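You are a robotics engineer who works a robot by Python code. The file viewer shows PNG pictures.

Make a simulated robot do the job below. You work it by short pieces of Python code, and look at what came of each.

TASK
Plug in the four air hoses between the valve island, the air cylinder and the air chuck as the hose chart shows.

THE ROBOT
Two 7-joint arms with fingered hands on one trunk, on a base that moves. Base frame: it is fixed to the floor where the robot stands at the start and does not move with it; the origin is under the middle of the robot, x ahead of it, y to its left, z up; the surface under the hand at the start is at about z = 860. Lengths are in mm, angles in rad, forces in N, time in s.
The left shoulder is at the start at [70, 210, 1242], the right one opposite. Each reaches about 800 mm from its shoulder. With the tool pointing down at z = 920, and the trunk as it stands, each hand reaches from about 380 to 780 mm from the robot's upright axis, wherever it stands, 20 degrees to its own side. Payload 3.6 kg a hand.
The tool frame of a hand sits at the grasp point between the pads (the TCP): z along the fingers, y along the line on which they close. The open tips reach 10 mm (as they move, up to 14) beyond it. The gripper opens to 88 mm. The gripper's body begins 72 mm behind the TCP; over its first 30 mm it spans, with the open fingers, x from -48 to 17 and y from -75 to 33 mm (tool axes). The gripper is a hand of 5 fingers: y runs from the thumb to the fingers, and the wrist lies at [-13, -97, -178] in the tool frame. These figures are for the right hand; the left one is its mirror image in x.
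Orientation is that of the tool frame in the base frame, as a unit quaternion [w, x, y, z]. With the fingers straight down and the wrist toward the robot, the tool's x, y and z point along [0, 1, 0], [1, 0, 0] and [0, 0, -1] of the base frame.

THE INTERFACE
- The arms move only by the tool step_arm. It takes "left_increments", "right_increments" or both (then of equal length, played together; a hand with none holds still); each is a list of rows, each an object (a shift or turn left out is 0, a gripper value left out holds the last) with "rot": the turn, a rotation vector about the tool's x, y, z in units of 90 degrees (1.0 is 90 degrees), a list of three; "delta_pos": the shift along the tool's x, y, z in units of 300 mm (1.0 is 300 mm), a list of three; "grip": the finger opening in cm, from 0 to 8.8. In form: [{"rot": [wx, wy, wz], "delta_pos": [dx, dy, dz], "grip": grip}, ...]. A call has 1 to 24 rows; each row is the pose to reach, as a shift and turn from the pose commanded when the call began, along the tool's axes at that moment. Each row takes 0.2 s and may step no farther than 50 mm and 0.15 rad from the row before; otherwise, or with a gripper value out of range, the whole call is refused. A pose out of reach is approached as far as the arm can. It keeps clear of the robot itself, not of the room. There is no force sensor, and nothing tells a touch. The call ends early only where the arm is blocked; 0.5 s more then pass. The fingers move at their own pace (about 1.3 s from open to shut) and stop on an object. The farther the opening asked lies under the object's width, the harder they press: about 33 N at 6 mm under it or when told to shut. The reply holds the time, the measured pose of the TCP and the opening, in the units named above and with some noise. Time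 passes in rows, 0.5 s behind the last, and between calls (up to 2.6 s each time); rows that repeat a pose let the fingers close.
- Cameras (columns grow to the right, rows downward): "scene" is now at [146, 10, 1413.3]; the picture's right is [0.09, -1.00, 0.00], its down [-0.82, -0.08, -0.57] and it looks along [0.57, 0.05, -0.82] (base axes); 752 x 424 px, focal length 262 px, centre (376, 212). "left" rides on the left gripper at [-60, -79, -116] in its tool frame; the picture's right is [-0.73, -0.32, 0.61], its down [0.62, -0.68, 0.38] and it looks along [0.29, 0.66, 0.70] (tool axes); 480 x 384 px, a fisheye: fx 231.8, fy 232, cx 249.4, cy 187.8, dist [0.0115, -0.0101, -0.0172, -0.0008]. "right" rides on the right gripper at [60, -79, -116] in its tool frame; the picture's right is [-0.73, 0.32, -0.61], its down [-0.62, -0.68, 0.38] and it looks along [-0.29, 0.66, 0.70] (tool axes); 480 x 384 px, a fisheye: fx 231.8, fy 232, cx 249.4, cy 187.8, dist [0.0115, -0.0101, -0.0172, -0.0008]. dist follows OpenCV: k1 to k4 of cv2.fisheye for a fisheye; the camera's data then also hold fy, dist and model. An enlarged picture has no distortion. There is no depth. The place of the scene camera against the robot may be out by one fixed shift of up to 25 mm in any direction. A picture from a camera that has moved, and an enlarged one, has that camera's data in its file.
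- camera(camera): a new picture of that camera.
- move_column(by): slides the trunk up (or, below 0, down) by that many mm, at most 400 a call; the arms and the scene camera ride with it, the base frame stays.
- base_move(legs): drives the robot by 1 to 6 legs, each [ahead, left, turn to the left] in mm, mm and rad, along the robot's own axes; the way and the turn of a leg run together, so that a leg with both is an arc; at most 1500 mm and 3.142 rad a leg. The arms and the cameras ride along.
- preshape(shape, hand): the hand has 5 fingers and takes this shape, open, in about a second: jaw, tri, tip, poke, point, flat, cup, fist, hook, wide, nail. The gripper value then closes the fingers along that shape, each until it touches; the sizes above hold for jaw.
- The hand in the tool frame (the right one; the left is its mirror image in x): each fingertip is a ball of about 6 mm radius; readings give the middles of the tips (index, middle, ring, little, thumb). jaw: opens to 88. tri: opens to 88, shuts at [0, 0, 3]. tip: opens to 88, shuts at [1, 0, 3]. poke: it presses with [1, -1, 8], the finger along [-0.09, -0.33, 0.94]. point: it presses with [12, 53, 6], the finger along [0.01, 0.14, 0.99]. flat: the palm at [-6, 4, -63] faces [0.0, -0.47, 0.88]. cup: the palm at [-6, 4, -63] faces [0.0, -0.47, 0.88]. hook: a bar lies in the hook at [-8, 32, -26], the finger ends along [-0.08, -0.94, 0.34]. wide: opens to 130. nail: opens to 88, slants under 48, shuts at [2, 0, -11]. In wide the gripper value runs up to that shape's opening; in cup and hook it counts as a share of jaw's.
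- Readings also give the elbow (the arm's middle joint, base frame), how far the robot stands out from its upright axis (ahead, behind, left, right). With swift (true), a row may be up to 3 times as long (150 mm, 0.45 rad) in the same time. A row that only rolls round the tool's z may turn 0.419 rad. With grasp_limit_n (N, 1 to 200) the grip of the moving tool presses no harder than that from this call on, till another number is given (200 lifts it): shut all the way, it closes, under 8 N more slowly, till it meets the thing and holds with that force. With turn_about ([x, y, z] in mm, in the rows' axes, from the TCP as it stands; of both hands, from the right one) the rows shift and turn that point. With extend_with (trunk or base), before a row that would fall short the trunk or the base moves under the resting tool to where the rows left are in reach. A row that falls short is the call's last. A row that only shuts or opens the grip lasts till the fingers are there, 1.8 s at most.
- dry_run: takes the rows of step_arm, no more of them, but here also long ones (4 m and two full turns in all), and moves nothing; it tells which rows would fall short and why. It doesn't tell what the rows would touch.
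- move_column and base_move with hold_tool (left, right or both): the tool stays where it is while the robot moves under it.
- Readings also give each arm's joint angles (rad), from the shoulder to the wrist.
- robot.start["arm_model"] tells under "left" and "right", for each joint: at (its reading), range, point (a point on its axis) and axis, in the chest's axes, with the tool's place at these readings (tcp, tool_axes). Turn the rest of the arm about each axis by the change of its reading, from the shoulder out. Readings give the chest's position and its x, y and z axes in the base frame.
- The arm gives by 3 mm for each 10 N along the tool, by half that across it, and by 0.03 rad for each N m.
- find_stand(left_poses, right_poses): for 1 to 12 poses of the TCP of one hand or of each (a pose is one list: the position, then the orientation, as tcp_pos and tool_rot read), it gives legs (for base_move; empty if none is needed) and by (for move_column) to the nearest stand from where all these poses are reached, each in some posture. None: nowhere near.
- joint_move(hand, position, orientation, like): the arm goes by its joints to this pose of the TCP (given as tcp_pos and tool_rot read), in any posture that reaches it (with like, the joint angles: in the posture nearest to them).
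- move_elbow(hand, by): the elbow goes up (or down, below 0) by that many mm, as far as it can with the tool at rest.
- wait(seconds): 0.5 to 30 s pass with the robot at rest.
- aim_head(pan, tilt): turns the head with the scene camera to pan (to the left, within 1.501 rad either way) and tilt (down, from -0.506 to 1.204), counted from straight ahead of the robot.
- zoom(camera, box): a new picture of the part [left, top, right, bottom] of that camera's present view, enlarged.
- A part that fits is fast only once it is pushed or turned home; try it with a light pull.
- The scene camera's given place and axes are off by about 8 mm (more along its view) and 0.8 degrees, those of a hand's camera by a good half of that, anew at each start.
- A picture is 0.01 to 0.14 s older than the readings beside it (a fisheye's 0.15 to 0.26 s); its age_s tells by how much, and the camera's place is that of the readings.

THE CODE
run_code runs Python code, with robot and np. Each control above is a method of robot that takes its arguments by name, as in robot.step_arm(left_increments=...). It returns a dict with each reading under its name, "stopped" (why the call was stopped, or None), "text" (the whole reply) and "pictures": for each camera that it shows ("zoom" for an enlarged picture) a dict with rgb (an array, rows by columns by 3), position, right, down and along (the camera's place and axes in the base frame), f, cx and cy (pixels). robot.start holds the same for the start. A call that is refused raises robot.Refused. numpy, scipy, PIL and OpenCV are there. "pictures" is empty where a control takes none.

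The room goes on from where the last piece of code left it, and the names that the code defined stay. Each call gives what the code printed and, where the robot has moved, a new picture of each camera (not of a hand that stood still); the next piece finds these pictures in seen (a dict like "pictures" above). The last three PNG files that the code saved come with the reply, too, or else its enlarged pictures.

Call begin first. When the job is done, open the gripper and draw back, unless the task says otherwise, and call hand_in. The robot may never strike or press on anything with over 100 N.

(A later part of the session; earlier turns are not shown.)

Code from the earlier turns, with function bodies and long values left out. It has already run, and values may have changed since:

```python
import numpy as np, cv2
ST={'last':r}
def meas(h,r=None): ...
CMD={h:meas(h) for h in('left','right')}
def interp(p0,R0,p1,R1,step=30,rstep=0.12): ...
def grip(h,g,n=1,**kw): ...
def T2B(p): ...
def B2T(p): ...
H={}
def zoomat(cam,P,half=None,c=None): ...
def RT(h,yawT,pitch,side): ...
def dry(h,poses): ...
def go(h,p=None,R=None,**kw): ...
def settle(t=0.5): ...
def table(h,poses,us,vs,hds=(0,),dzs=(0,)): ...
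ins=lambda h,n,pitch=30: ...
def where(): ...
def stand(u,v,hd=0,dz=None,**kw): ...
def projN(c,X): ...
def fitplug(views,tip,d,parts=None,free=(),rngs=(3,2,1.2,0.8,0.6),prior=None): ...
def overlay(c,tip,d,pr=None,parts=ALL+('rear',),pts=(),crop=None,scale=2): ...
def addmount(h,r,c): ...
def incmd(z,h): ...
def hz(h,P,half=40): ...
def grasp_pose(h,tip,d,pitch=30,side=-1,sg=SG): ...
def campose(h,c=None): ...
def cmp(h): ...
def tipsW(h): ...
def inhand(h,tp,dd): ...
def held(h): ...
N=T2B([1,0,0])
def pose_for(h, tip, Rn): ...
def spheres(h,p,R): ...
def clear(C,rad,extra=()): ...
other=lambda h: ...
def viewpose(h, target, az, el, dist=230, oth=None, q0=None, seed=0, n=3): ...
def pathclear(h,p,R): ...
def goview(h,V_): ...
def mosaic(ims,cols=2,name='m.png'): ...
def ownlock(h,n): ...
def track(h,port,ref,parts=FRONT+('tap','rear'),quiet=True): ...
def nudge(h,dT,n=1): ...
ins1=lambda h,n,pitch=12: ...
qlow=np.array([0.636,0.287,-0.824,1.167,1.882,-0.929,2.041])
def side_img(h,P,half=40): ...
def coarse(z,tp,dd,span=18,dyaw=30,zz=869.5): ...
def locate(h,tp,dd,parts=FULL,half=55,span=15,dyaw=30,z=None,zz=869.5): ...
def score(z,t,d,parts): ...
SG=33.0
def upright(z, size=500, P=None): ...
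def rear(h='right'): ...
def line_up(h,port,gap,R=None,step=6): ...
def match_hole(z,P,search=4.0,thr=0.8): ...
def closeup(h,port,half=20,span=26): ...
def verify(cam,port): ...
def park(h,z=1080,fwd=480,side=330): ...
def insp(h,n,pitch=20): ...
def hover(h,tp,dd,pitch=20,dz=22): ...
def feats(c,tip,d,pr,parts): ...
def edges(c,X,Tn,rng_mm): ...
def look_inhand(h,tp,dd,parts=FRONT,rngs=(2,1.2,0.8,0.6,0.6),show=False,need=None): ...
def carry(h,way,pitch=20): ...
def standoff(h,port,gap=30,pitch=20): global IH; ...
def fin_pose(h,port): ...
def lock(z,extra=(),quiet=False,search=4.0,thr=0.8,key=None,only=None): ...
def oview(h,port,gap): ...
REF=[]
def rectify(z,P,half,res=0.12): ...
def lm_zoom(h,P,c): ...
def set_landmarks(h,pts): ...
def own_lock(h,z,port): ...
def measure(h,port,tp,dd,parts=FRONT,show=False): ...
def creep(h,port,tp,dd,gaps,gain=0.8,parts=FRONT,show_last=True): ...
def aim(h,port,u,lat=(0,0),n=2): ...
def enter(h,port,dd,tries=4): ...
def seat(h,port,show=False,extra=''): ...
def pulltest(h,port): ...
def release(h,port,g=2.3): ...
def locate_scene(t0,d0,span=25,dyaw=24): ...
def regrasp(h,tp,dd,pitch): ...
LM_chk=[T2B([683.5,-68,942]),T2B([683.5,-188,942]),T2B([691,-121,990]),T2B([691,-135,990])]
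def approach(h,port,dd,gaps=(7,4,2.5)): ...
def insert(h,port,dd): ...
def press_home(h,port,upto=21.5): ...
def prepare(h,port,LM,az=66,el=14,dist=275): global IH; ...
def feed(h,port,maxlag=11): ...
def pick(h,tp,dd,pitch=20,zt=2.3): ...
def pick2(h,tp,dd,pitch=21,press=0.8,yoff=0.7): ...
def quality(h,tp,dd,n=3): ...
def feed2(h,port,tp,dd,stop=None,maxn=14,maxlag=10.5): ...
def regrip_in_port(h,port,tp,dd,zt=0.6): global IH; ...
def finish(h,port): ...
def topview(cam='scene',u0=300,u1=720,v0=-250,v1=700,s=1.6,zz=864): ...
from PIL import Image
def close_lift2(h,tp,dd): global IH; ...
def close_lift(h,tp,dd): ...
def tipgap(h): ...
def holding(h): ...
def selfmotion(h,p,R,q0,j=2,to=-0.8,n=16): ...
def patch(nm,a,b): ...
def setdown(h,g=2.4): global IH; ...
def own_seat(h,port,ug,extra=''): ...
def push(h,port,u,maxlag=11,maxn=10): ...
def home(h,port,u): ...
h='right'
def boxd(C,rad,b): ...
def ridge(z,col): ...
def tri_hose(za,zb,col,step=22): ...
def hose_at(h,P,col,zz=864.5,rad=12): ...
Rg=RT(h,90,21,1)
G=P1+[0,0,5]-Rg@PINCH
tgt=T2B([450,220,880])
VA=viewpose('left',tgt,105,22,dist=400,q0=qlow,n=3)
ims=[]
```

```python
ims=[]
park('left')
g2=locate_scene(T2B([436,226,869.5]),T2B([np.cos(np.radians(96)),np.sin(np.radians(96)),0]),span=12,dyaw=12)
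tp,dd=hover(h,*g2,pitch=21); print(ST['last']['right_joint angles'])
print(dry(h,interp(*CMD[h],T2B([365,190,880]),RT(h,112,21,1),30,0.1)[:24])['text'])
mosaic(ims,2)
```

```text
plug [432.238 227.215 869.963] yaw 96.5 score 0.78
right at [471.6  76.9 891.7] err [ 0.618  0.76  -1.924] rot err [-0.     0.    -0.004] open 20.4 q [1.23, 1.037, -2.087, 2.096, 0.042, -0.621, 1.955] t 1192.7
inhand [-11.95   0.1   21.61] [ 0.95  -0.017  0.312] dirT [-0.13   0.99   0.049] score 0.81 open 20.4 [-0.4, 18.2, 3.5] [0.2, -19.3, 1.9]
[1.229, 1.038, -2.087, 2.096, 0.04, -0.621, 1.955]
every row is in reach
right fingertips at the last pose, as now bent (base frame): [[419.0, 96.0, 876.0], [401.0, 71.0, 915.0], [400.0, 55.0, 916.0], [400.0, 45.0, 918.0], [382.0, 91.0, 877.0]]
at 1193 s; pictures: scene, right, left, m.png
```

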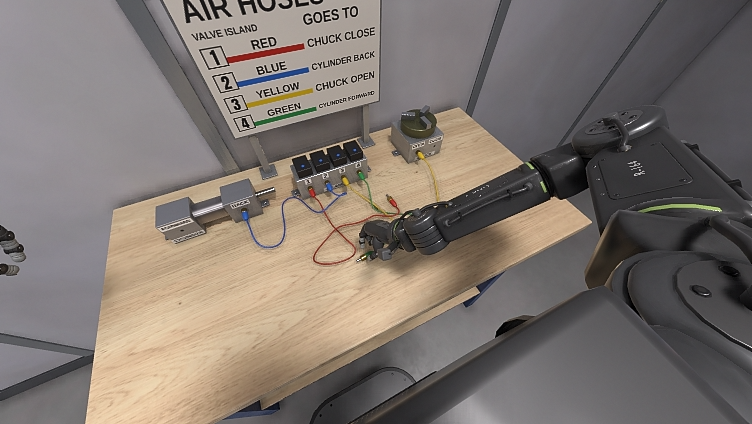

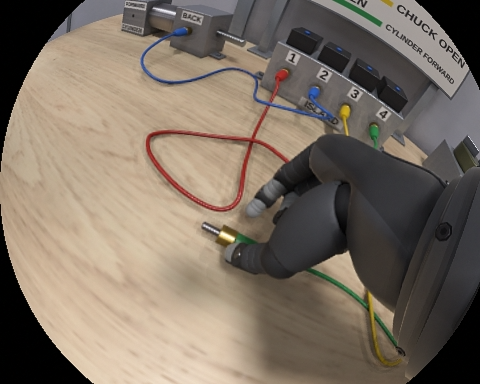

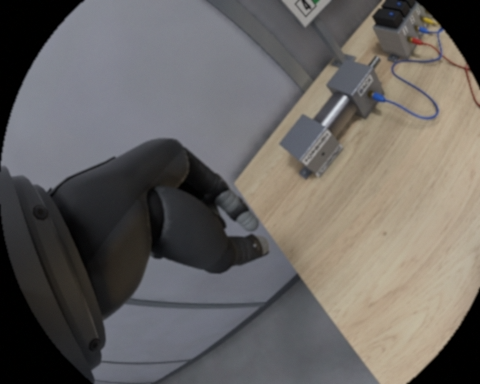

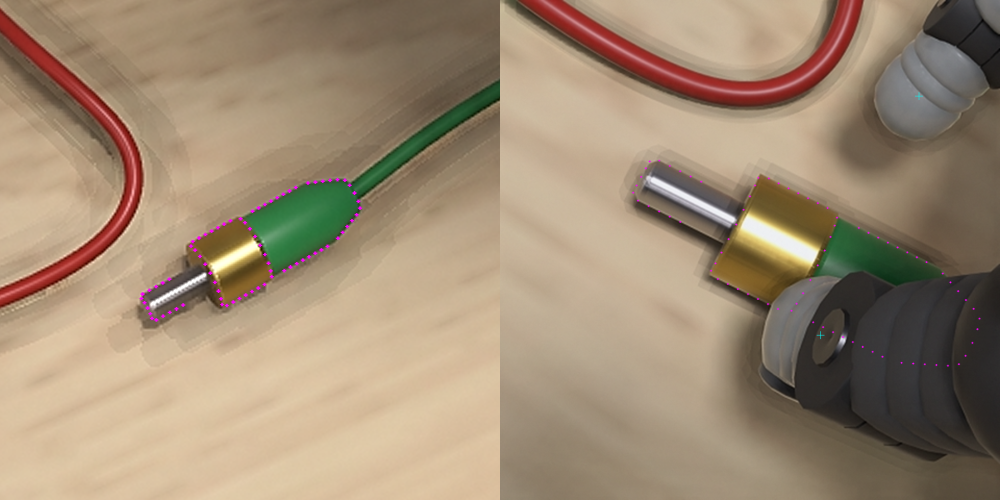

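```python
ims=[]
tp,dd=pick2(h,tp,dd)
carry(h,[(362,195,882,108)],pitch=21); print(ST['last']['right_joint angles'])
g2=setdown(h)
go(h,CMD[h][0]+[0,0,50],verbose=False)
go(h,T2B([480,-20,1030]),RT(h,50,10,1)); settle()
r2=locate_scene(T2B([595,58,869.5]),T2B([1,0.05,0]),span=15,dyaw=20)
Image.fromarray(topview('scene',300,720,-250,450,s=1.8)).save('top.png')
mosaic(ims[-2:],2)
```

```text
inhand [-2.86 -0.93  8.05] [0.943 0.012 0.333] dirT [-0.118  0.993  0.027] score 0.96 open 20.4 [-0.4, 18.2, 3.5] [0.2, -19.3, 1.9]
inhand [0.43 0.73 2.69] [0.943 0.004 0.332] dirT [-0.114  0.993  0.028] score 0.94 open 20.5 [-0.4, 18.2, 3.5] [0.2, -19.3, 1.9]
inhand [ 0.83 -1.85  2.58] [ 0.938 -0.001  0.347] dirT [-0.12   0.993  0.012] score 0.94 open 9.0 [0.8, 9.4, 3.5] [-0.3, -12.5, 2.4]
inhand [ 0.9  -2.13  2.14] [ 0.94  -0.002  0.341] dirT [-0.12   0.993  0.019] score 0.96 open 9.0 [0.8, 9.4, 3.5] [-0.3, -12.5, 2.4]
inhand [ 1.25 -2.1   2.11] [ 0.942 -0.041  0.332] dirT [-0.159  0.987  0.027] score 0.96 open 8.6 [0.5, 8.8, 4.1] [-0.2, -11.9, 2.5]
[1.148, 1.129, -2.155, 2.194, -0.159, -0.534, 1.888]
inhand [ 1.41 -1.97  2.5 ] [ 0.945 -0.02   0.327] dirT [-0.328  0.944  0.034] score 0.98 open 8.6 [0.5, 8.8, 4.1] [0.8, -12.0, 1.7]
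inhand [ 1.39 -1.95  2.49] [ 0.941 -0.018  0.339] dirT [-0.326  0.945  0.02 ] score 0.96 open 8.6 [0.5, 8.8, 4.1] [0.8, -12.0, 1.7]
down [359.468 196.484 870.204]
inhand [ 1.11 -1.28  3.88] [ 0.941 -0.017  0.337] dirT [-0.325  0.946  0.022] score 0.96 open 25.6 [-0.1, 18.1, 2.6] [-0.2, -17.4, 2.2]
lies [349.314 228.112 869.548] [-0.325  0.946  0.022]
right at [ 461.3 -142.  1031.1] err [ 2.21 -0.45  1.1 ] rot err [ 0.006 -0.002  0.001] open 26.4 q [1.587, 1.466, -1.93, 2.203, 0.67, -1.143, 1.772] t 1216.2
plug [588.99   62.308 869.245] yaw 5.4 score 0.94
at 1217 s; pictures: scene, right, top.png, m.png
```

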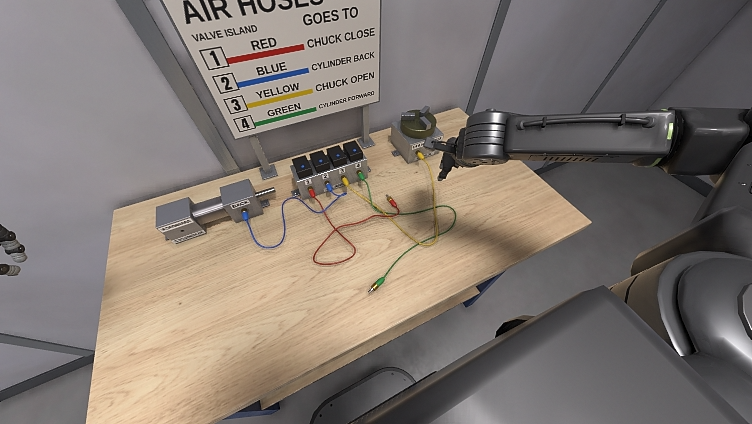

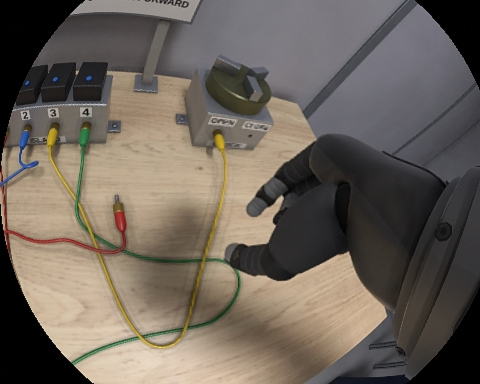

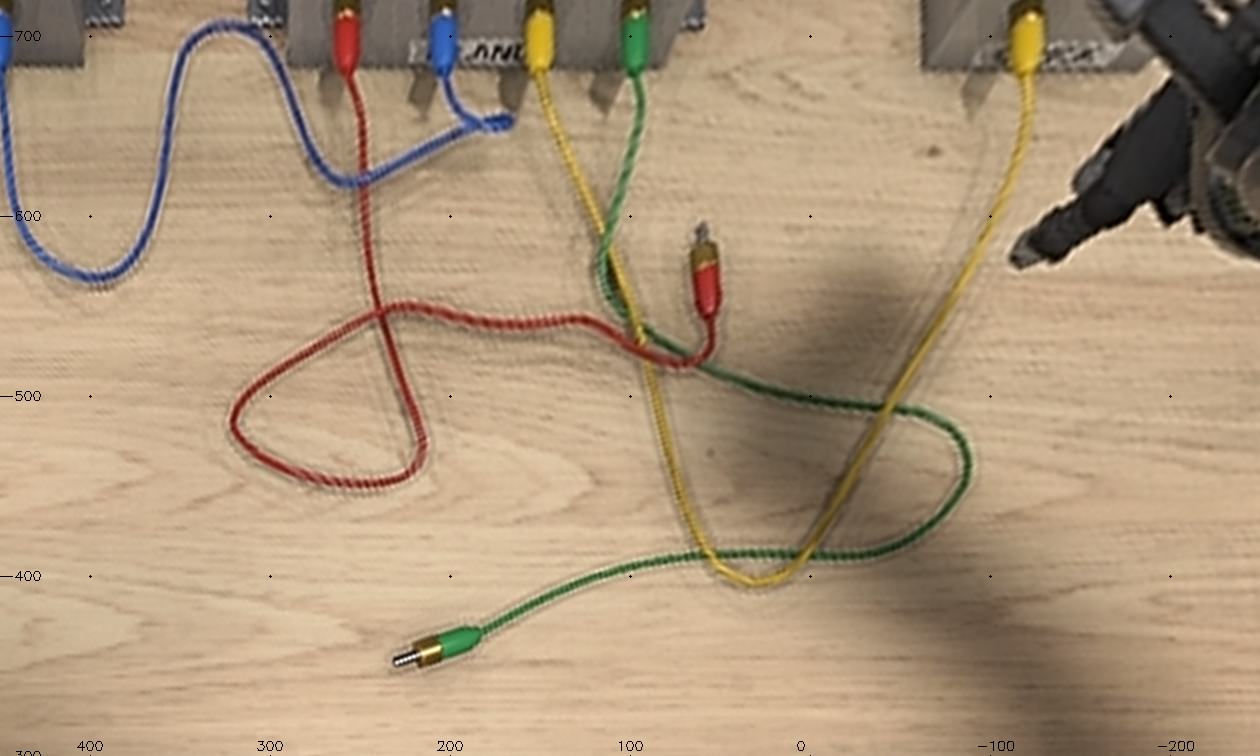

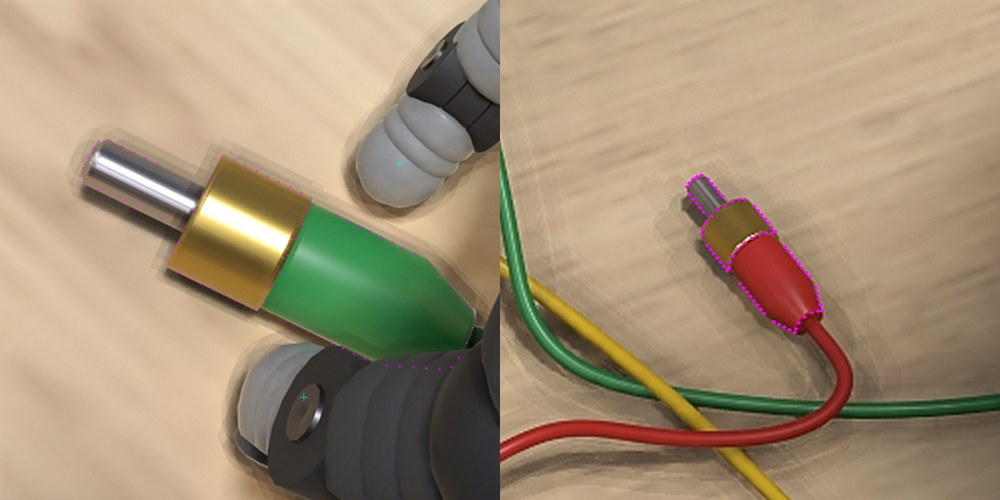

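```python
G,Rg=grasp_pose(h,*r2,21,1,SG)
table(h,[(G,Rg),(T2B([556,59,915]),RT(h,15,21,1))],(-30,0,30),(346,420,480),dzs=(60,))
table(h,insp(h,'cl',21),(0,30),(100,130,170,220),dzs=(60,20))
print(dry(h,interp(*CMD[h],G+[0,0,22],Rg,80,0.3)[:24])['text'])
```

```text
hd 0 dz 60 v (346, 420, 480)
  u -30 0.11 0.12 | 0.17 0.20 | 0.24 0.29
  u 0 0.06 0.08 | 0.12 0.16 | 0.20 0.25
  u 30 0.02 0.04 | 0.08 0.12 | 0.17 0.22
hd 0 dz 60 v (100, 130, 170, 220)
  u 0 0.13 0.17 | 0.14 0.18 | 0.16 0.21 | 0.20 0.26
  u 30 0.10 0.13 | 0.10 0.14 | 0.12 0.17 | 0.16 0.21
hd 0 dz 20 v (100, 130, 170, 220)
  u 0 0.12 0.14 | 0.13 0.16 | 0.14 0.18 | 0.17 0.22
  u 30 0.09 0.12 | 0.10 0.13 | 0.11 0.15 | 0.14 0.18
every row is in reach
right fingertips at the last pose, as now bent (base frame): [[550.0, -101.0, 891.0], [532.0, -76.0, 928.0], [517.0, -71.0, 929.0], [507.0, -68.0, 931.0], [556.0, -64.0, 892.0]]
at 1217 s; pictures: scene
```

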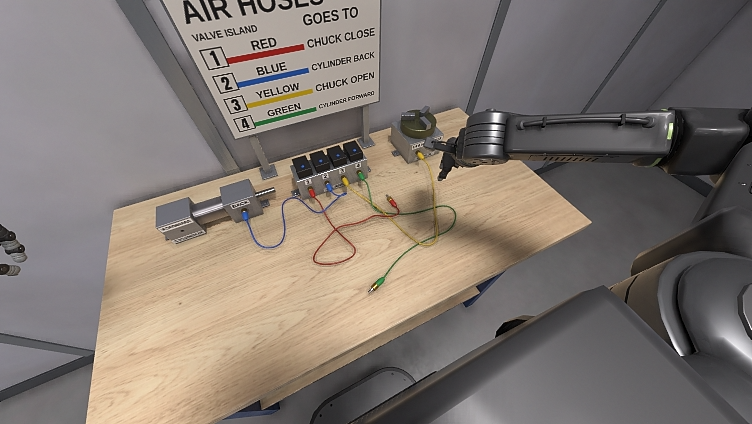

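```python
ims=[]
stand(25,440,0)
r2=locate_scene(*r2,span=10,dyaw=10)
tp,dd=hover(h,*r2,pitch=21); print(ST['last']['right_joint angles'])
mosaic(ims,2)
```

```text
base [138.4, 425.3, -0.258] None chest [136.7, 422.8, 1300.4] t 1218.3
stand [ 25.6 446.5  -0.   57.4]
plug [588.658  62.502 869.361] yaw 5.2 score 0.90
right at [551.4 -87.  892.1] err [-0.342 -3.166 -1.651] rot err [ 0.    -0.003 -0.001] open 26.3 q [1.285, 0.929, -1.988, 1.607, 0.588, -1.264, 2.754] t 1221.9
inhand [-6.49 -0.86 23.03] [ 0.937 -0.01   0.349] dirT [0.995 0.102 0.01 ] score 1.00 open 26.3 [-0.1, 18.1, 2.6] [-0.2, -19.2, 1.7]
[1.285, 0.929, -1.988, 1.607, 0.588, -1.262, 2.754]
at 1222 s; pictures: scene, right, left, m.png
```

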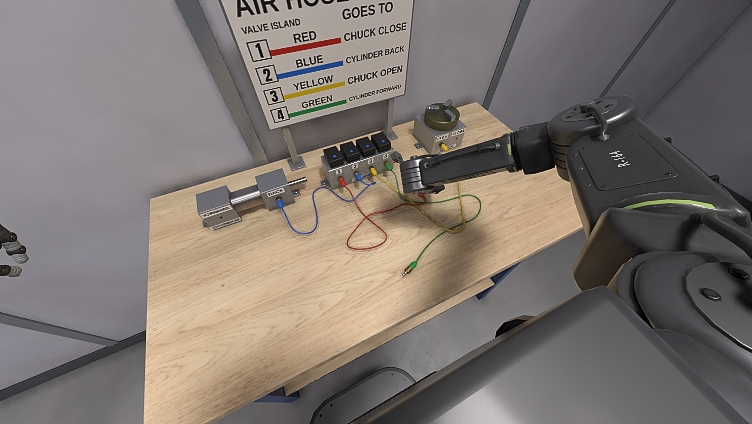

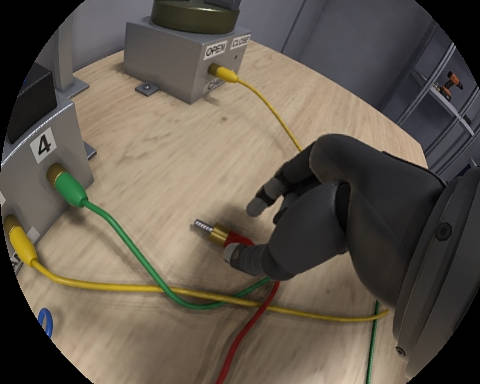

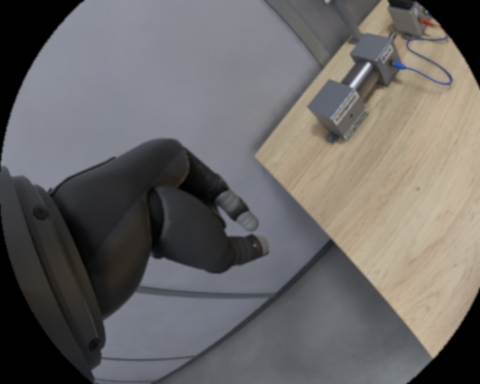

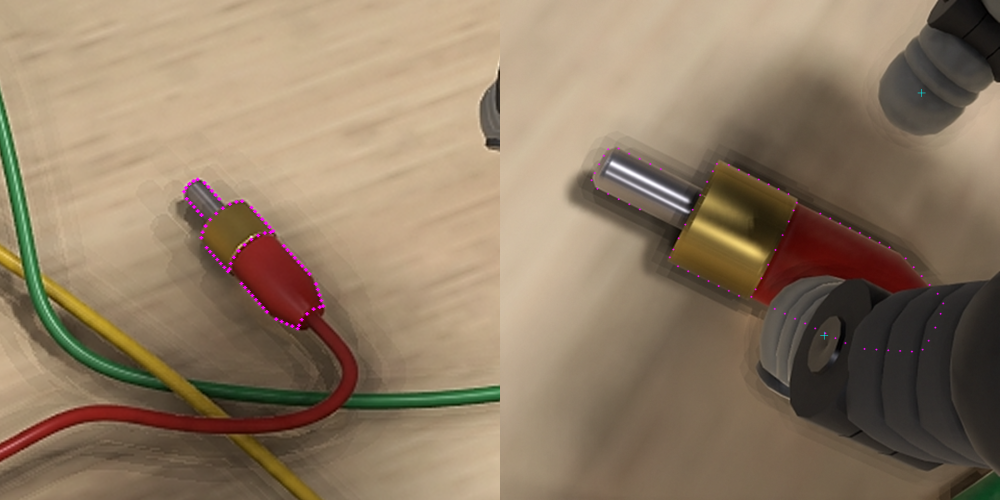

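```python
ims=[]
tp,dd=pick2(h,tp,dd)
carry(h,[(565,55,918,5)],pitch=21); print(ST['last']['right_joint angles'])
stand(25,326,0); print(B2T(CMD[h][0]))
tp,dd=look_inhand(h,*held(h),need=1); IH=inhand(h,tp,dd)
Image.fromarray(topview('scene',330,720,-250,450,s=1.8)).save('top.png')
```

```text
inhand [-2.51 -0.1   9.08] [0.938 0.002 0.347] dirT [0.995 0.099 0.012] score 0.98 open 26.1 [-0.6, 17.4, 2.8] [-0.2, -19.2, 1.7]
inhand [0.27 1.13 2.19] [0.94  0.    0.342] dirT [0.995 0.099 0.017] score 0.96 open 26.1 [-0.6, 17.4, 2.8] [-0.2, -19.2, 1.7]
inhand [-0.99 -0.22  1.33] [ 0.924 -0.116  0.364] dirT [ 0.977  0.214 -0.009] score 0.96 open 12.5 [-0.3, 10.9, 2.3] [-0.1, -11.2, 1.7]
inhand [-0.98 -0.25  1.29] [ 0.929 -0.118  0.352] dirT [0.976 0.216 0.004] score 0.94 open 12.5 [-0.3, 10.9, 2.3] [-0.1, -11.2, 1.7]
inhand [-0.53 -0.38  1.55] [ 0.933 -0.078  0.352] dirT [0.984 0.177 0.005] score 0.94 open 10.4 [0.8, 10.1, 2.0] [1.2, -10.3, 1.8]
[1.351, 0.955, -1.983, 1.639, 0.634, -1.29, 2.698]
base [101.3, 308.8, -0.26] None chest [107.8, 306.0, 1298.0] t 1237.9
stand [ 19.3 324.4  -0.1  55. ]
[564.682 -63.524 918.6  ]
inhand [-0.87  0.13  1.79] [ 0.931 -0.094  0.354] dirT [0.983 0.185 0.002] score 0.83 open 10.3 [1.6, 11.1, 2.3] [1.2, -10.3, 1.8]
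at 1238 s; pictures: scene, right, left, top.png
```

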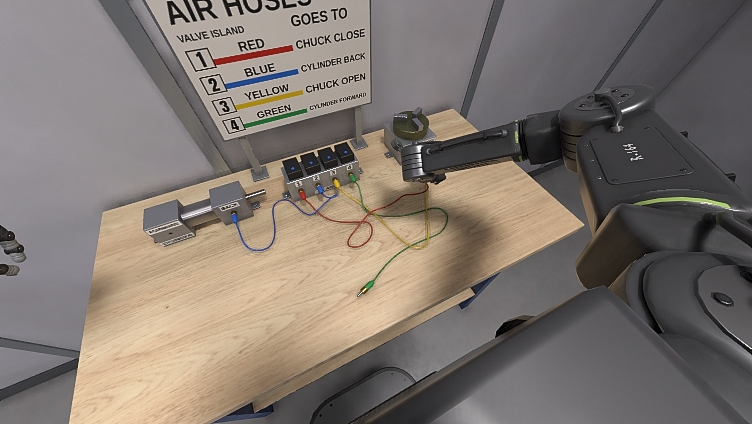

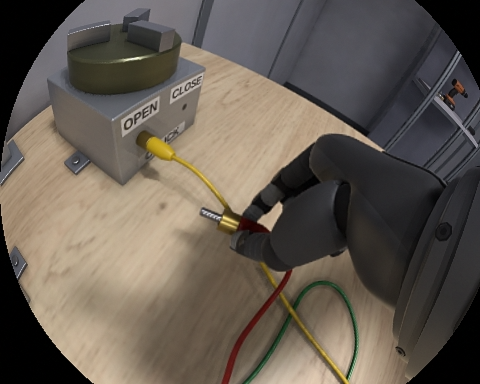

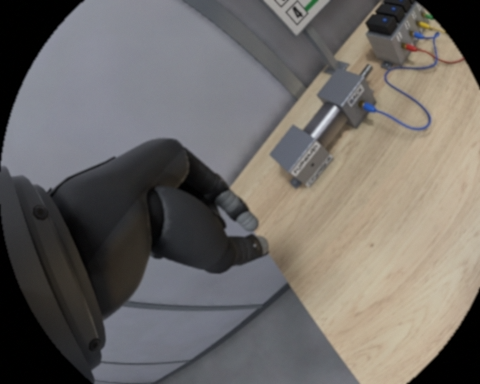

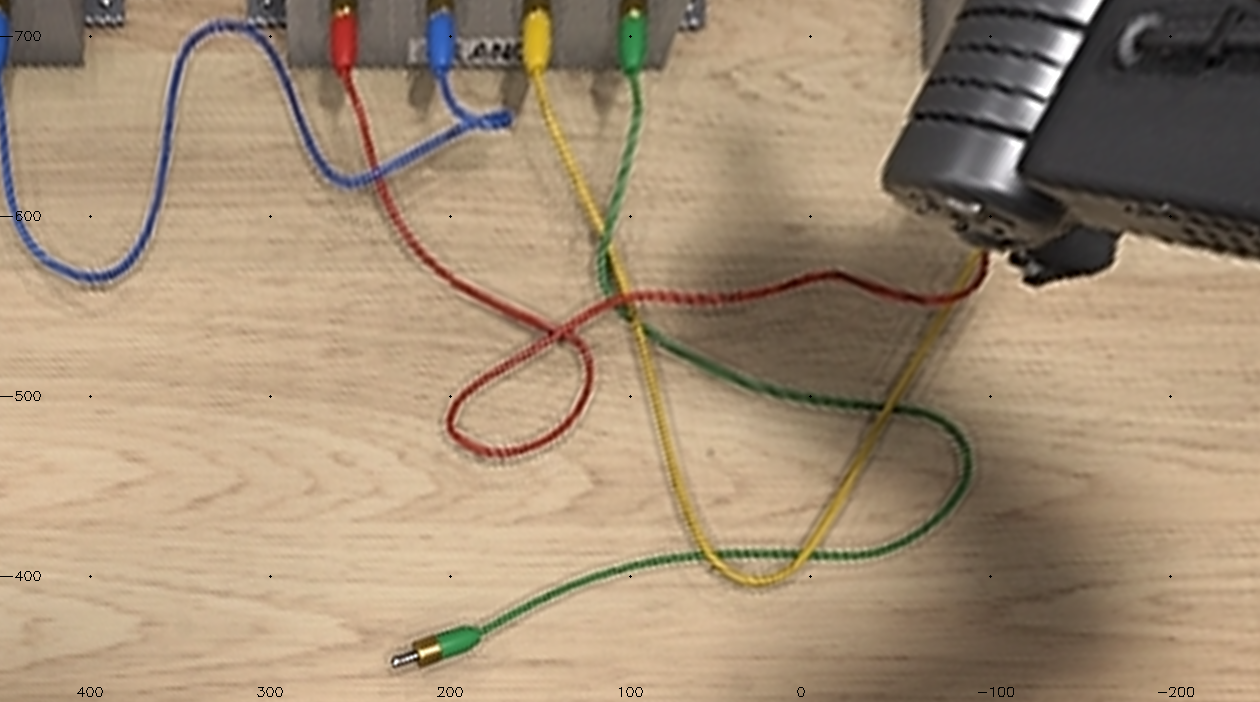

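```python
ims=[]
stand(22,245,0); print(B2T(CMD[h][0]))
Image.fromarray(topview('scene',330,720,-250,450,s=1.8)).save('top0.png')
tp,dd=look_inhand(h,*held(h),need=1); IH=inhand(h,tp,dd)
stand(26,190,0); print(B2T(CMD[h][0]))
tp,dd=look_inhand(h,*held(h),need=1); IH=inhand(h,tp,dd)
Image.fromarray(topview('scene',330,720,-250,450,s=1.8)).save('top.png')
```

```text
base [86.3, 224.5, -0.259] None chest [89.6, 223.4, 1297.9] t 1239.5
stand [ 26.3 239.1  -0.1  54.9]
[ 567.003 -150.5    916.2  ]
inhand [-1.06  0.51  2.61] [ 0.936 -0.095  0.339] dirT [0.983 0.183 0.019] score 0.85 open 10.3 [1.6, 11.1, 2.3] [1.2, -10.3, 1.8]
base [69.5, 179.5, -0.261] None chest [76.1, 175.5, 1298.2] t 1241.0
stand [ 21.5 191.3  -0.2  55.2]
[ 566.26  -199.917  916.4  ]
inhand [-1.1   0.56  2.71] [ 0.936 -0.094  0.339] dirT [0.984 0.177 0.017] score 0.85 open 10.3 [1.6, 11.1, 2.3] [1.2, -10.3, 1.8]
at 1241 s; pictures: scene, right, left, top0.png, top.png
```

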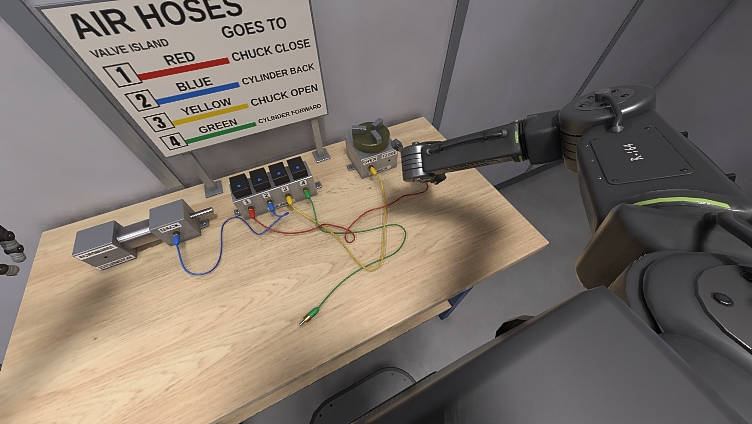

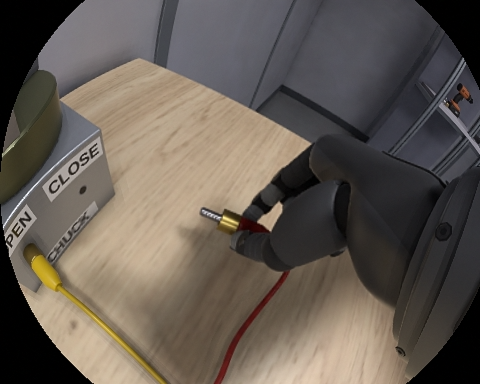

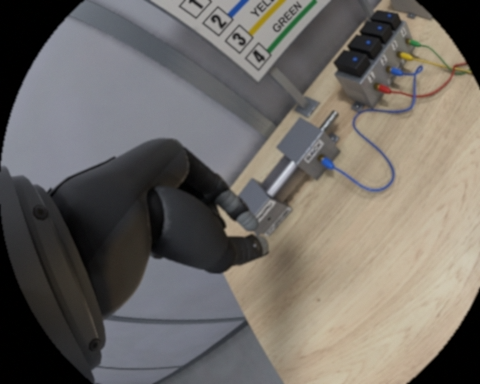

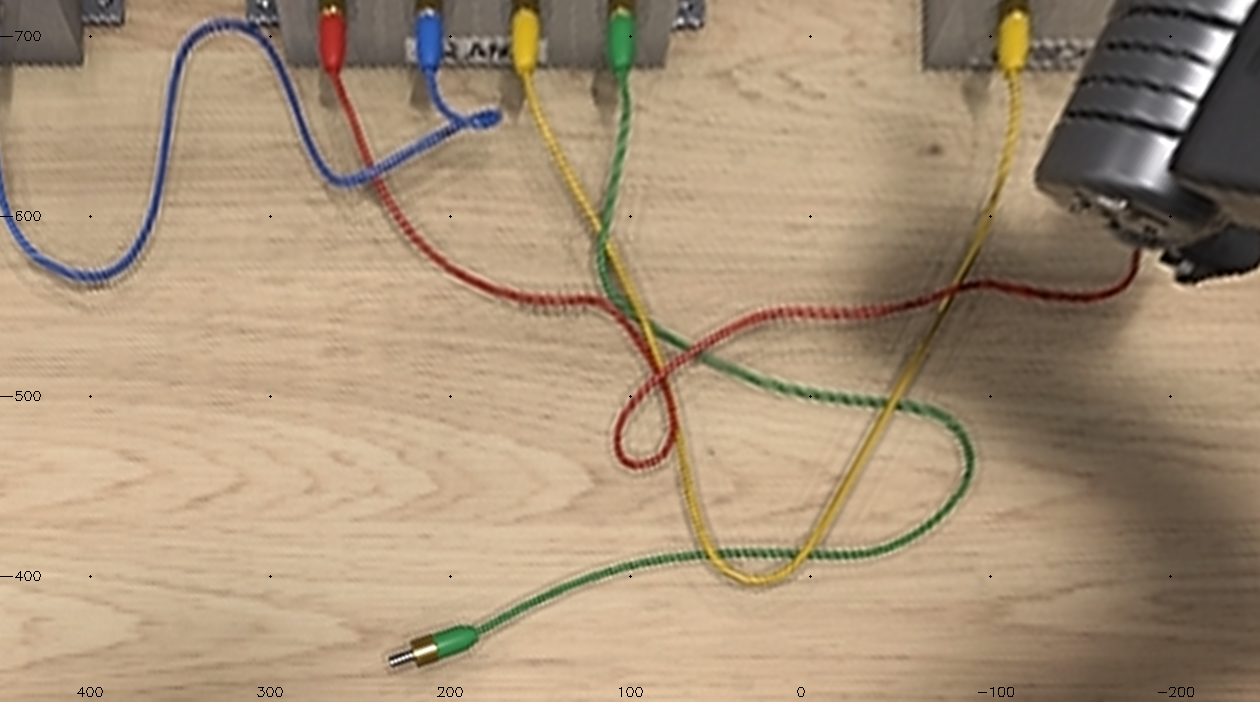

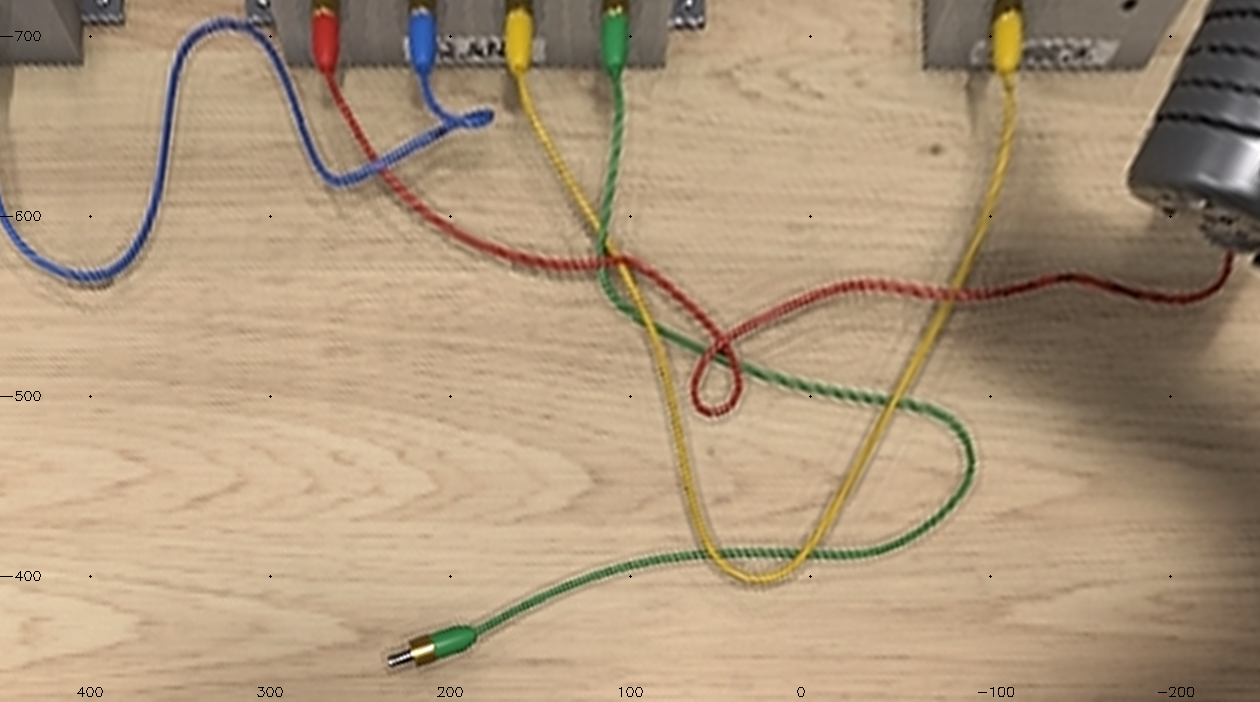

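```python
ims=[]
port='cl'
carry(h,[(605,-165,910,-3)],pitch=21); print(ST['last']['right_joint angles'])
standoff(h,port,30,21)
tp,dd=prepare(h,port,LM_chk,az=60,el=24)
ims=ims[-2:]+[np.hstack([cv2.resize(T_.astype('u1'),(160,160)) for _,T_ in REF])]
mosaic(ims,2)
```

```text
[1.311, 0.752, -1.909, 1.428, 0.74, -1.384, 2.745]
inhand [-1.05  0.34  2.28] [ 0.933 -0.099  0.345] dirT [0.999 0.047 0.013] score 0.89 open 10.3 [1.6, 11.1, 2.3] [-0.2, -10.1, 2.0]
right at [ 558.3 -311.3  909.2] err [-0.327  0.907  4.401] rot err [-0.003  0.001  0.002] open 10.3 q [1.293, 0.674, -1.883, 1.3, 0.785, -1.395, 2.719] t 1244.6
view cost 0.26 tcp [490.713 -57.828 961.48 ] az 60 el 24 dist 298 clear 35 hand 50 q [ 0.695 -0.022 -1.221  1.022  1.97  -0.467  1.205] zT [-0.183 -0.944  0.273] yT [ 0.425 -0.327 -0.844]
path [34.943 49.936]
left at [ 462.9 -180.9  962.7] err [ 3.081 -0.041  1.22 ] rot err [-0.003 -0.001  0.002] open 5.4 q [0.7, -0.007, -1.234, 1.044, 1.977, -0.456, 1.211] t 1253.3
tip-hole [-31.55  -0.86   1.92] dir [-0.022 -0.008] | cmd [-30.  -0.   0.] | inhand [-0.6  1.3  1.9] [-0.074  0.352] sc [0.62 0.57] ['hole 0.97'] [('cl', 1.0)] open 10.9
right at [ 575.7 -315.1  904.6] err [0.08  1.41  1.955] rot err [-0.001 -0.006 -0.001] open 10.9 q [1.299, 0.63, -1.904, 1.216, 0.798, -1.335, 2.691] t 1256.3
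tip-hole [-13.33   2.14  -0.66] dir [0.014 0.014] | cmd [-14.   0.   0.] | inhand [-1.   1.8  2.7] [-0.088  0.343] sc [0.91 0.79] ['hole 0.91'] [('cl', 1.0)] open 10.9
tip-hole [-13.34   2.15  -0.67] dir [0.014 0.014] | cmd [-14.   0.   0.] | inhand [-1.   1.8  2.7] [-0.088  0.343] sc [0.91 0.79] ['hole 0.91'] [('cl', 1.0)] open 10.9
landmarks [array([ 683., -188.,  942.]), array([ 691., -121.,  990.]), array([ 691., -135.,  990.])]
at 1257 s; pictures: scene, right, left, m.png
```

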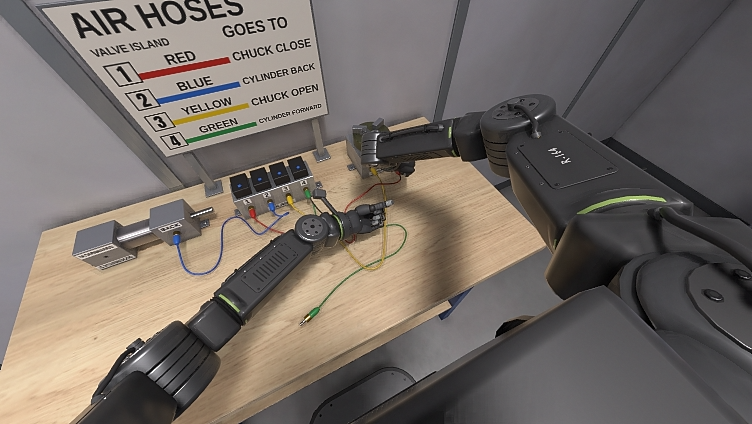

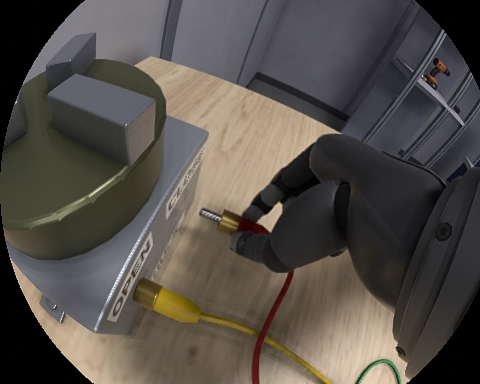

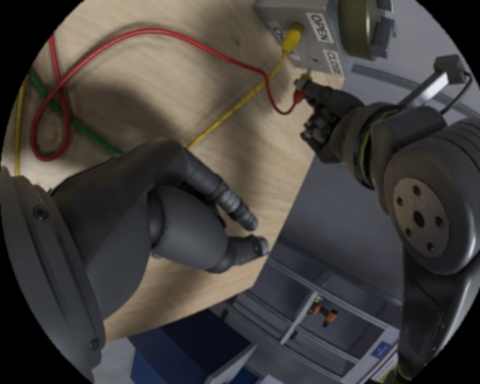

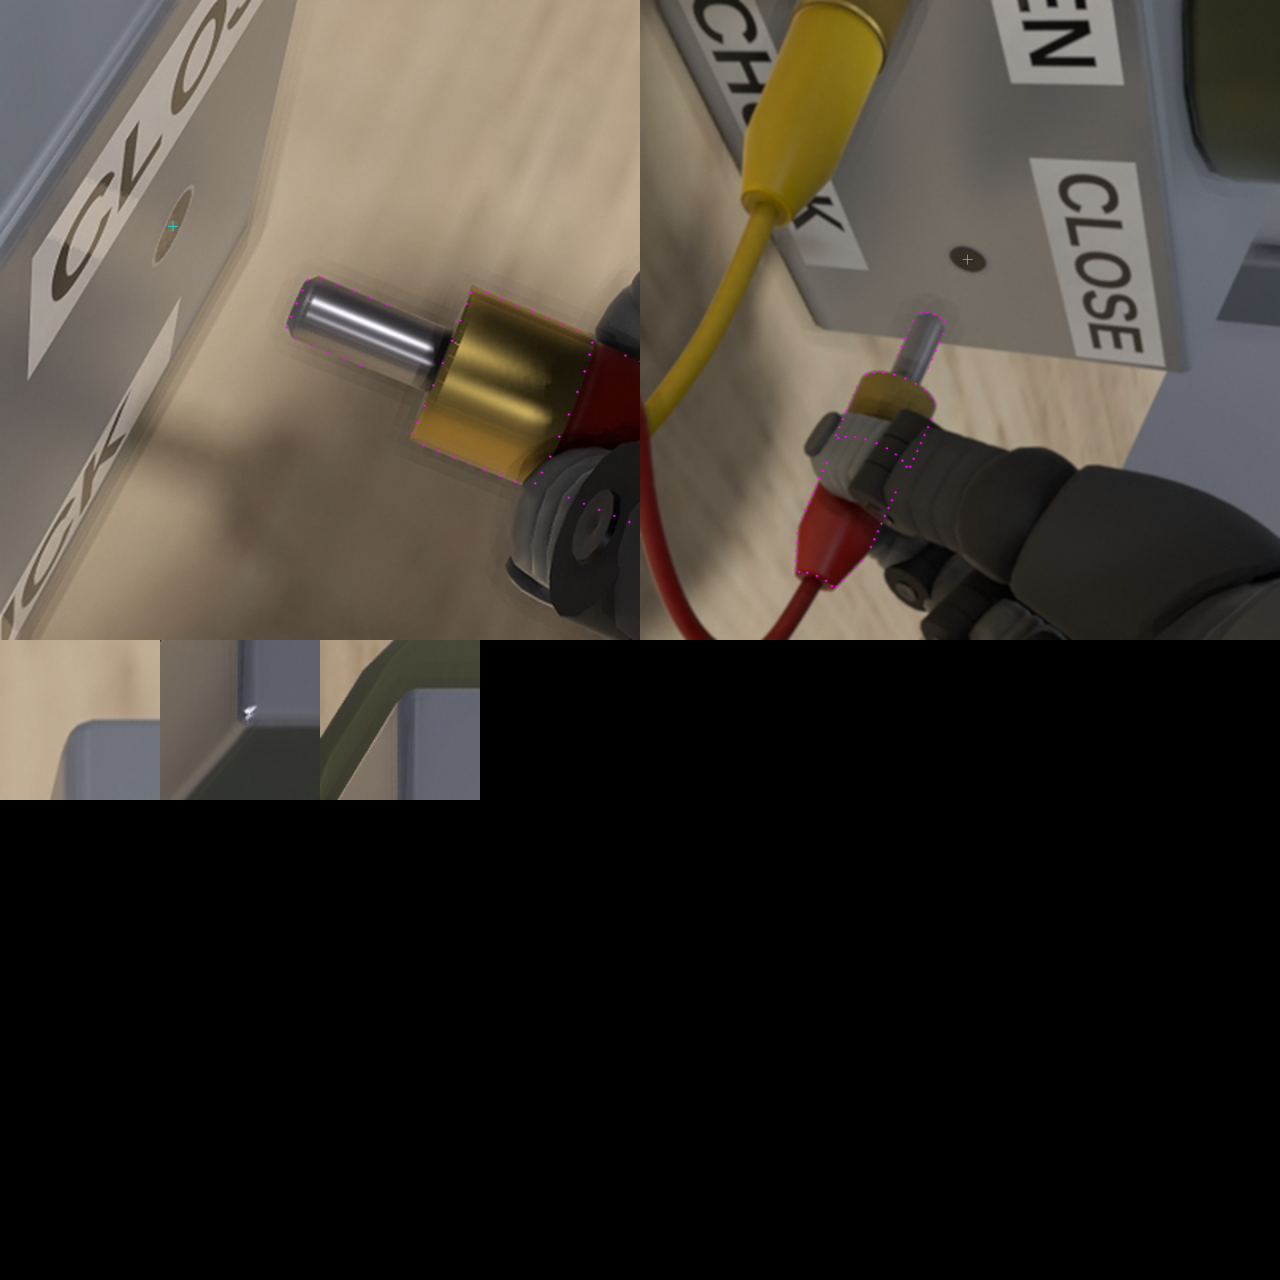

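```python
ims=[]
try:
    tp,dd=approach(h,port,dd); tp,dd=enter(h,port,dd); tp,dd=feed2(h,port,tp,dd,stop=7,maxn=7,maxlag=5)
    u,tp,dd=own_seat(h,port,(tp-H[port])@N)
except Exception as ex:
    print('EX',repr(ex))
ims.extend(closeup(h,port)); mosaic(ims,2)
```

```text
tip-hole [-6.86 -0.34  1.11] dir [0.015 0.016] | cmd [-7.7 -2.1  0.7] | inhand [-1.  2.  3.] [-0.09   0.341] sc [0.91 0.77] ['0.95', '0.95', 'res 0.5'] [('cl', 0.99)] open 10.9
tip-hole [-4.19 -1.16  0.79] dir [-0.021  0.023] | cmd [-4.7 -2.   0.1] | inhand [-0.5  1.8  2.9] [-0.055  0.334] sc [0.91 0.79] ['0.93', '0.90', 'res 0.6'] [] open 10.9
tip-hole [-2.35 -0.98 -0.37] dir [-0.015  0.028] | cmd [-3.2 -1.6 -0.1] | inhand [-0.6  2.2  3.3] [-0.062  0.329] sc [0.91 0.72] ['0.91', '0.87', 'res 0.4'] [] open 10.9
tip-hole [ 1.17  0.37 -0.1 ] dir [0.005 0.06 ] | cmd [ 1.5 -1.3 -0.1] | inhand [-0.7  1.8  2.9] [-0.08   0.298] sc [0.86 0.75] ['0.90'] [] open 10.9
entered
tip-hole [1.84 0.6  0.81] dir [-0.005  0.026] | cmd [ 1.9 -1.3  1.3] | inhand [-0.8  1.9  3. ] [-0.071  0.33 ] sc [0.91 0.71] ['0.90'] [] open 10.9
tip-hole [2.78 0.77 0.66] dir [ 0.018 -0.01 ] | cmd [ 3.8 -1.3  1.9] | inhand [-1.4  2.2  3. ] [-0.095  0.363] sc [0.94 0.71] ['0.91'] [] open 10.8
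tip-hole [3.97 0.48 0.62] dir [ 0.027 -0.001] | cmd [ 5.7 -0.9  1.9] | inhand [-1.7  2.1  2.7] [-0.103  0.354] sc [0.94 0.68] ['0.92'] [] open 10.8
tip-hole [6.7  0.77 0.84] dir [0.018 0.005] | cmd [ 7.6 -0.4  1.9] | inhand [-1.3  2.1  2.9] [-0.095  0.351] sc [0.94 0.66] ['0.93'] [] open 10.9
tip-hole [7.19 0.59 0.71] dir [0.013 0.007] | cmd [9.5 0.  1.9] | inhand [-1.4  2.   2.6] [-0.091  0.349] sc [0.94 0.66] ['0.94'] [] open 10.9
 depth 7.10 lat -0.09 yaw -0.006 sc 0.94 | cmd [9.5 0.  1.9] | inhand [-1.6  2.1  2.9] ['0.94'] gap 21.8
at 1268 s; pictures: scene, right, m.png
```

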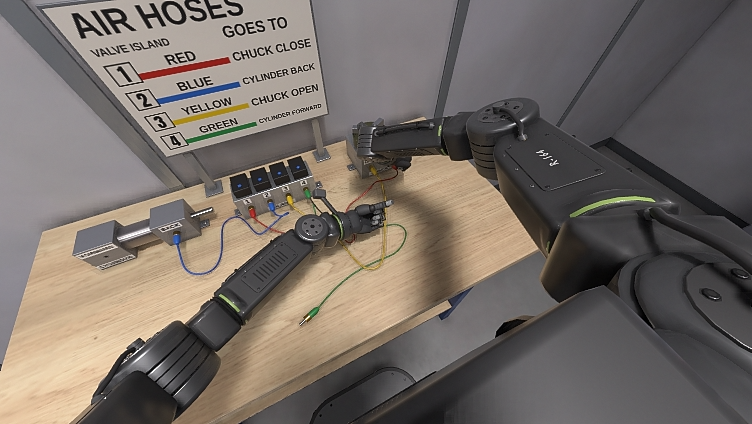

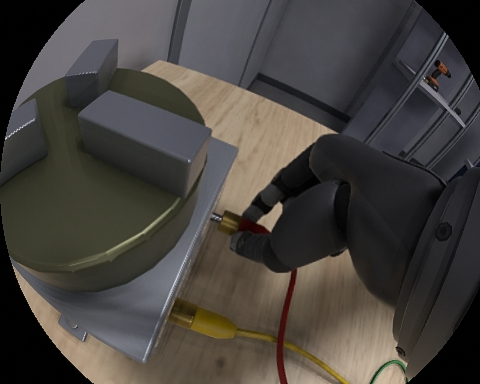

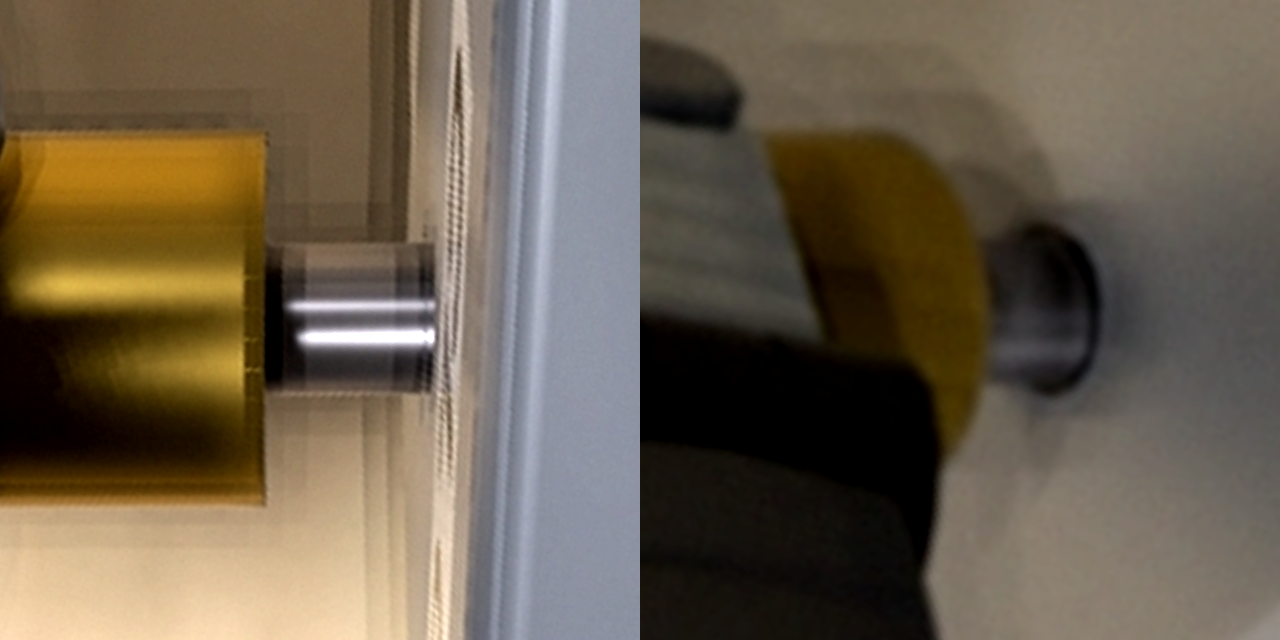

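```python
ims=[]
try:
    nudge(h,[-2.0,0,0],2); settle()
    tp,dd=regrip_in_port(h,port,tp,dd,zt=1.0)
    u=push(h,port,(tp-H[port])@N,maxn=11)
except Exception as ex:
    print('EX',repr(ex))
ims.extend(closeup(h,port)); mosaic(ims,3)
```

```text
tip-hole [7.11 1.22 0.96] dir [-0.026  0.024] | cmd [7.5 0.  1.9] | inhand [-0.6  2.3  3.7] [-0.05   0.333] sc [1.   0.47] ['0.93'] [] open 21.6
inhand [-0.72 -0.19  2.8 ] [ 0.934 -0.028  0.356] dirT [ 0.999 -0.049 -0.003] score 1.00 open 21.6 [-0.6, 16.7, 3.3] [1.1, -15.9, 1.9]
inhand [-1.21 -0.62  1.46] [ 0.933 -0.026  0.36 ] dirT [ 0.999 -0.051 -0.007] score 1.00 open 21.6 [-0.6, 16.7, 3.3] [1.1, -15.9, 1.9]
inhand [-1.71 -0.06  2.85] [ 0.943 -0.03   0.333] dirT [ 0.999 -0.047  0.022] score 0.94 open 7.8 [1.4, 10.3, 3.3] [-0.2, -11.2, 2.0]
tip-hole [7.16 0.11 0.89] dir [-0.032  0.048] | cmd [ 7.5  0.2 -0.1] | inhand [-0.8  1.   1.9] [-0.044  0.312] sc [1.   0.68] ['0.94'] [] open 7.8
 depth 6.87 lat -0.28 yaw -0.052 sc 0.94 | cmd [7.2 0.1 0.9] | inhand [-0.9  0.7  1.2] ['0.94'] gap 21.6
 depth 6.79 lat 0.14 yaw -0.025 sc 0.97 | cmd [ 9.1 -0.7  0.9] | inhand [-1.7  1.2  1.5] ['0.94'] gap 21.6
 depth 6.94 lat 0.23 yaw -0.007 sc 0.94 | cmd [11.  -1.1  0.9] | inhand [-2.5  1.4  1.3] ['0.95'] gap 21.6
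 depth 7.67 lat 0.50 yaw -0.013 sc 0.94 | cmd [12.9 -1.1  0.9] | inhand [-2.7  1.7  1.3] ['0.96'] gap 21.1
 depth 8.69 lat 0.04 yaw -0.009 sc 0.94 | cmd [14.2 -1.1  0.9] | inhand [-3.   1.5  0.7] ['0.97'] gap 20.5
 depth 9.09 lat 0.22 yaw -0.009 sc 0.94 | cmd [15.5 -1.1  0.9] | inhand [-3.8  2.2  1.3] ['0.97'] gap 20.2
 depth 9.29 lat 0.16 yaw -0.017 sc 0.94 | cmd [16.8 -1.1  0.9] | inhand [-3.4  2.   1.4] ['0.97'] gap 21.3
 depth 12.08 lat 0.86 yaw 0.008 sc 0.69 | cmd [18.1 -1.4  0.9] | inhand [-3.2  2.4  1.2] ['0.96'] gap 20.9
 depth 11.79 lat 0.74 yaw 0.009 sc 0.78 | cmd [19.4 -1.4  0.9] | inhand [-4.3  2.7  1.5] ['0.95'] gap 20.9
 depth 11.61 lat 0.99 yaw 0.017 sc 0.75 | cmd [20.7 -1.4  0.9] | inhand [-4.7  2.7  1.1] ['0.94'] gap 21.3
 depth 11.39 lat 0.97 yaw 0.014 sc 0.72 | cmd [22.  -1.1  0.9] | inhand [-5.7  3.5  1.4] ['0.93'] gap 20.6
EX AssertionError('slid')
at 1289 s; pictures: scene, right, m.png
```

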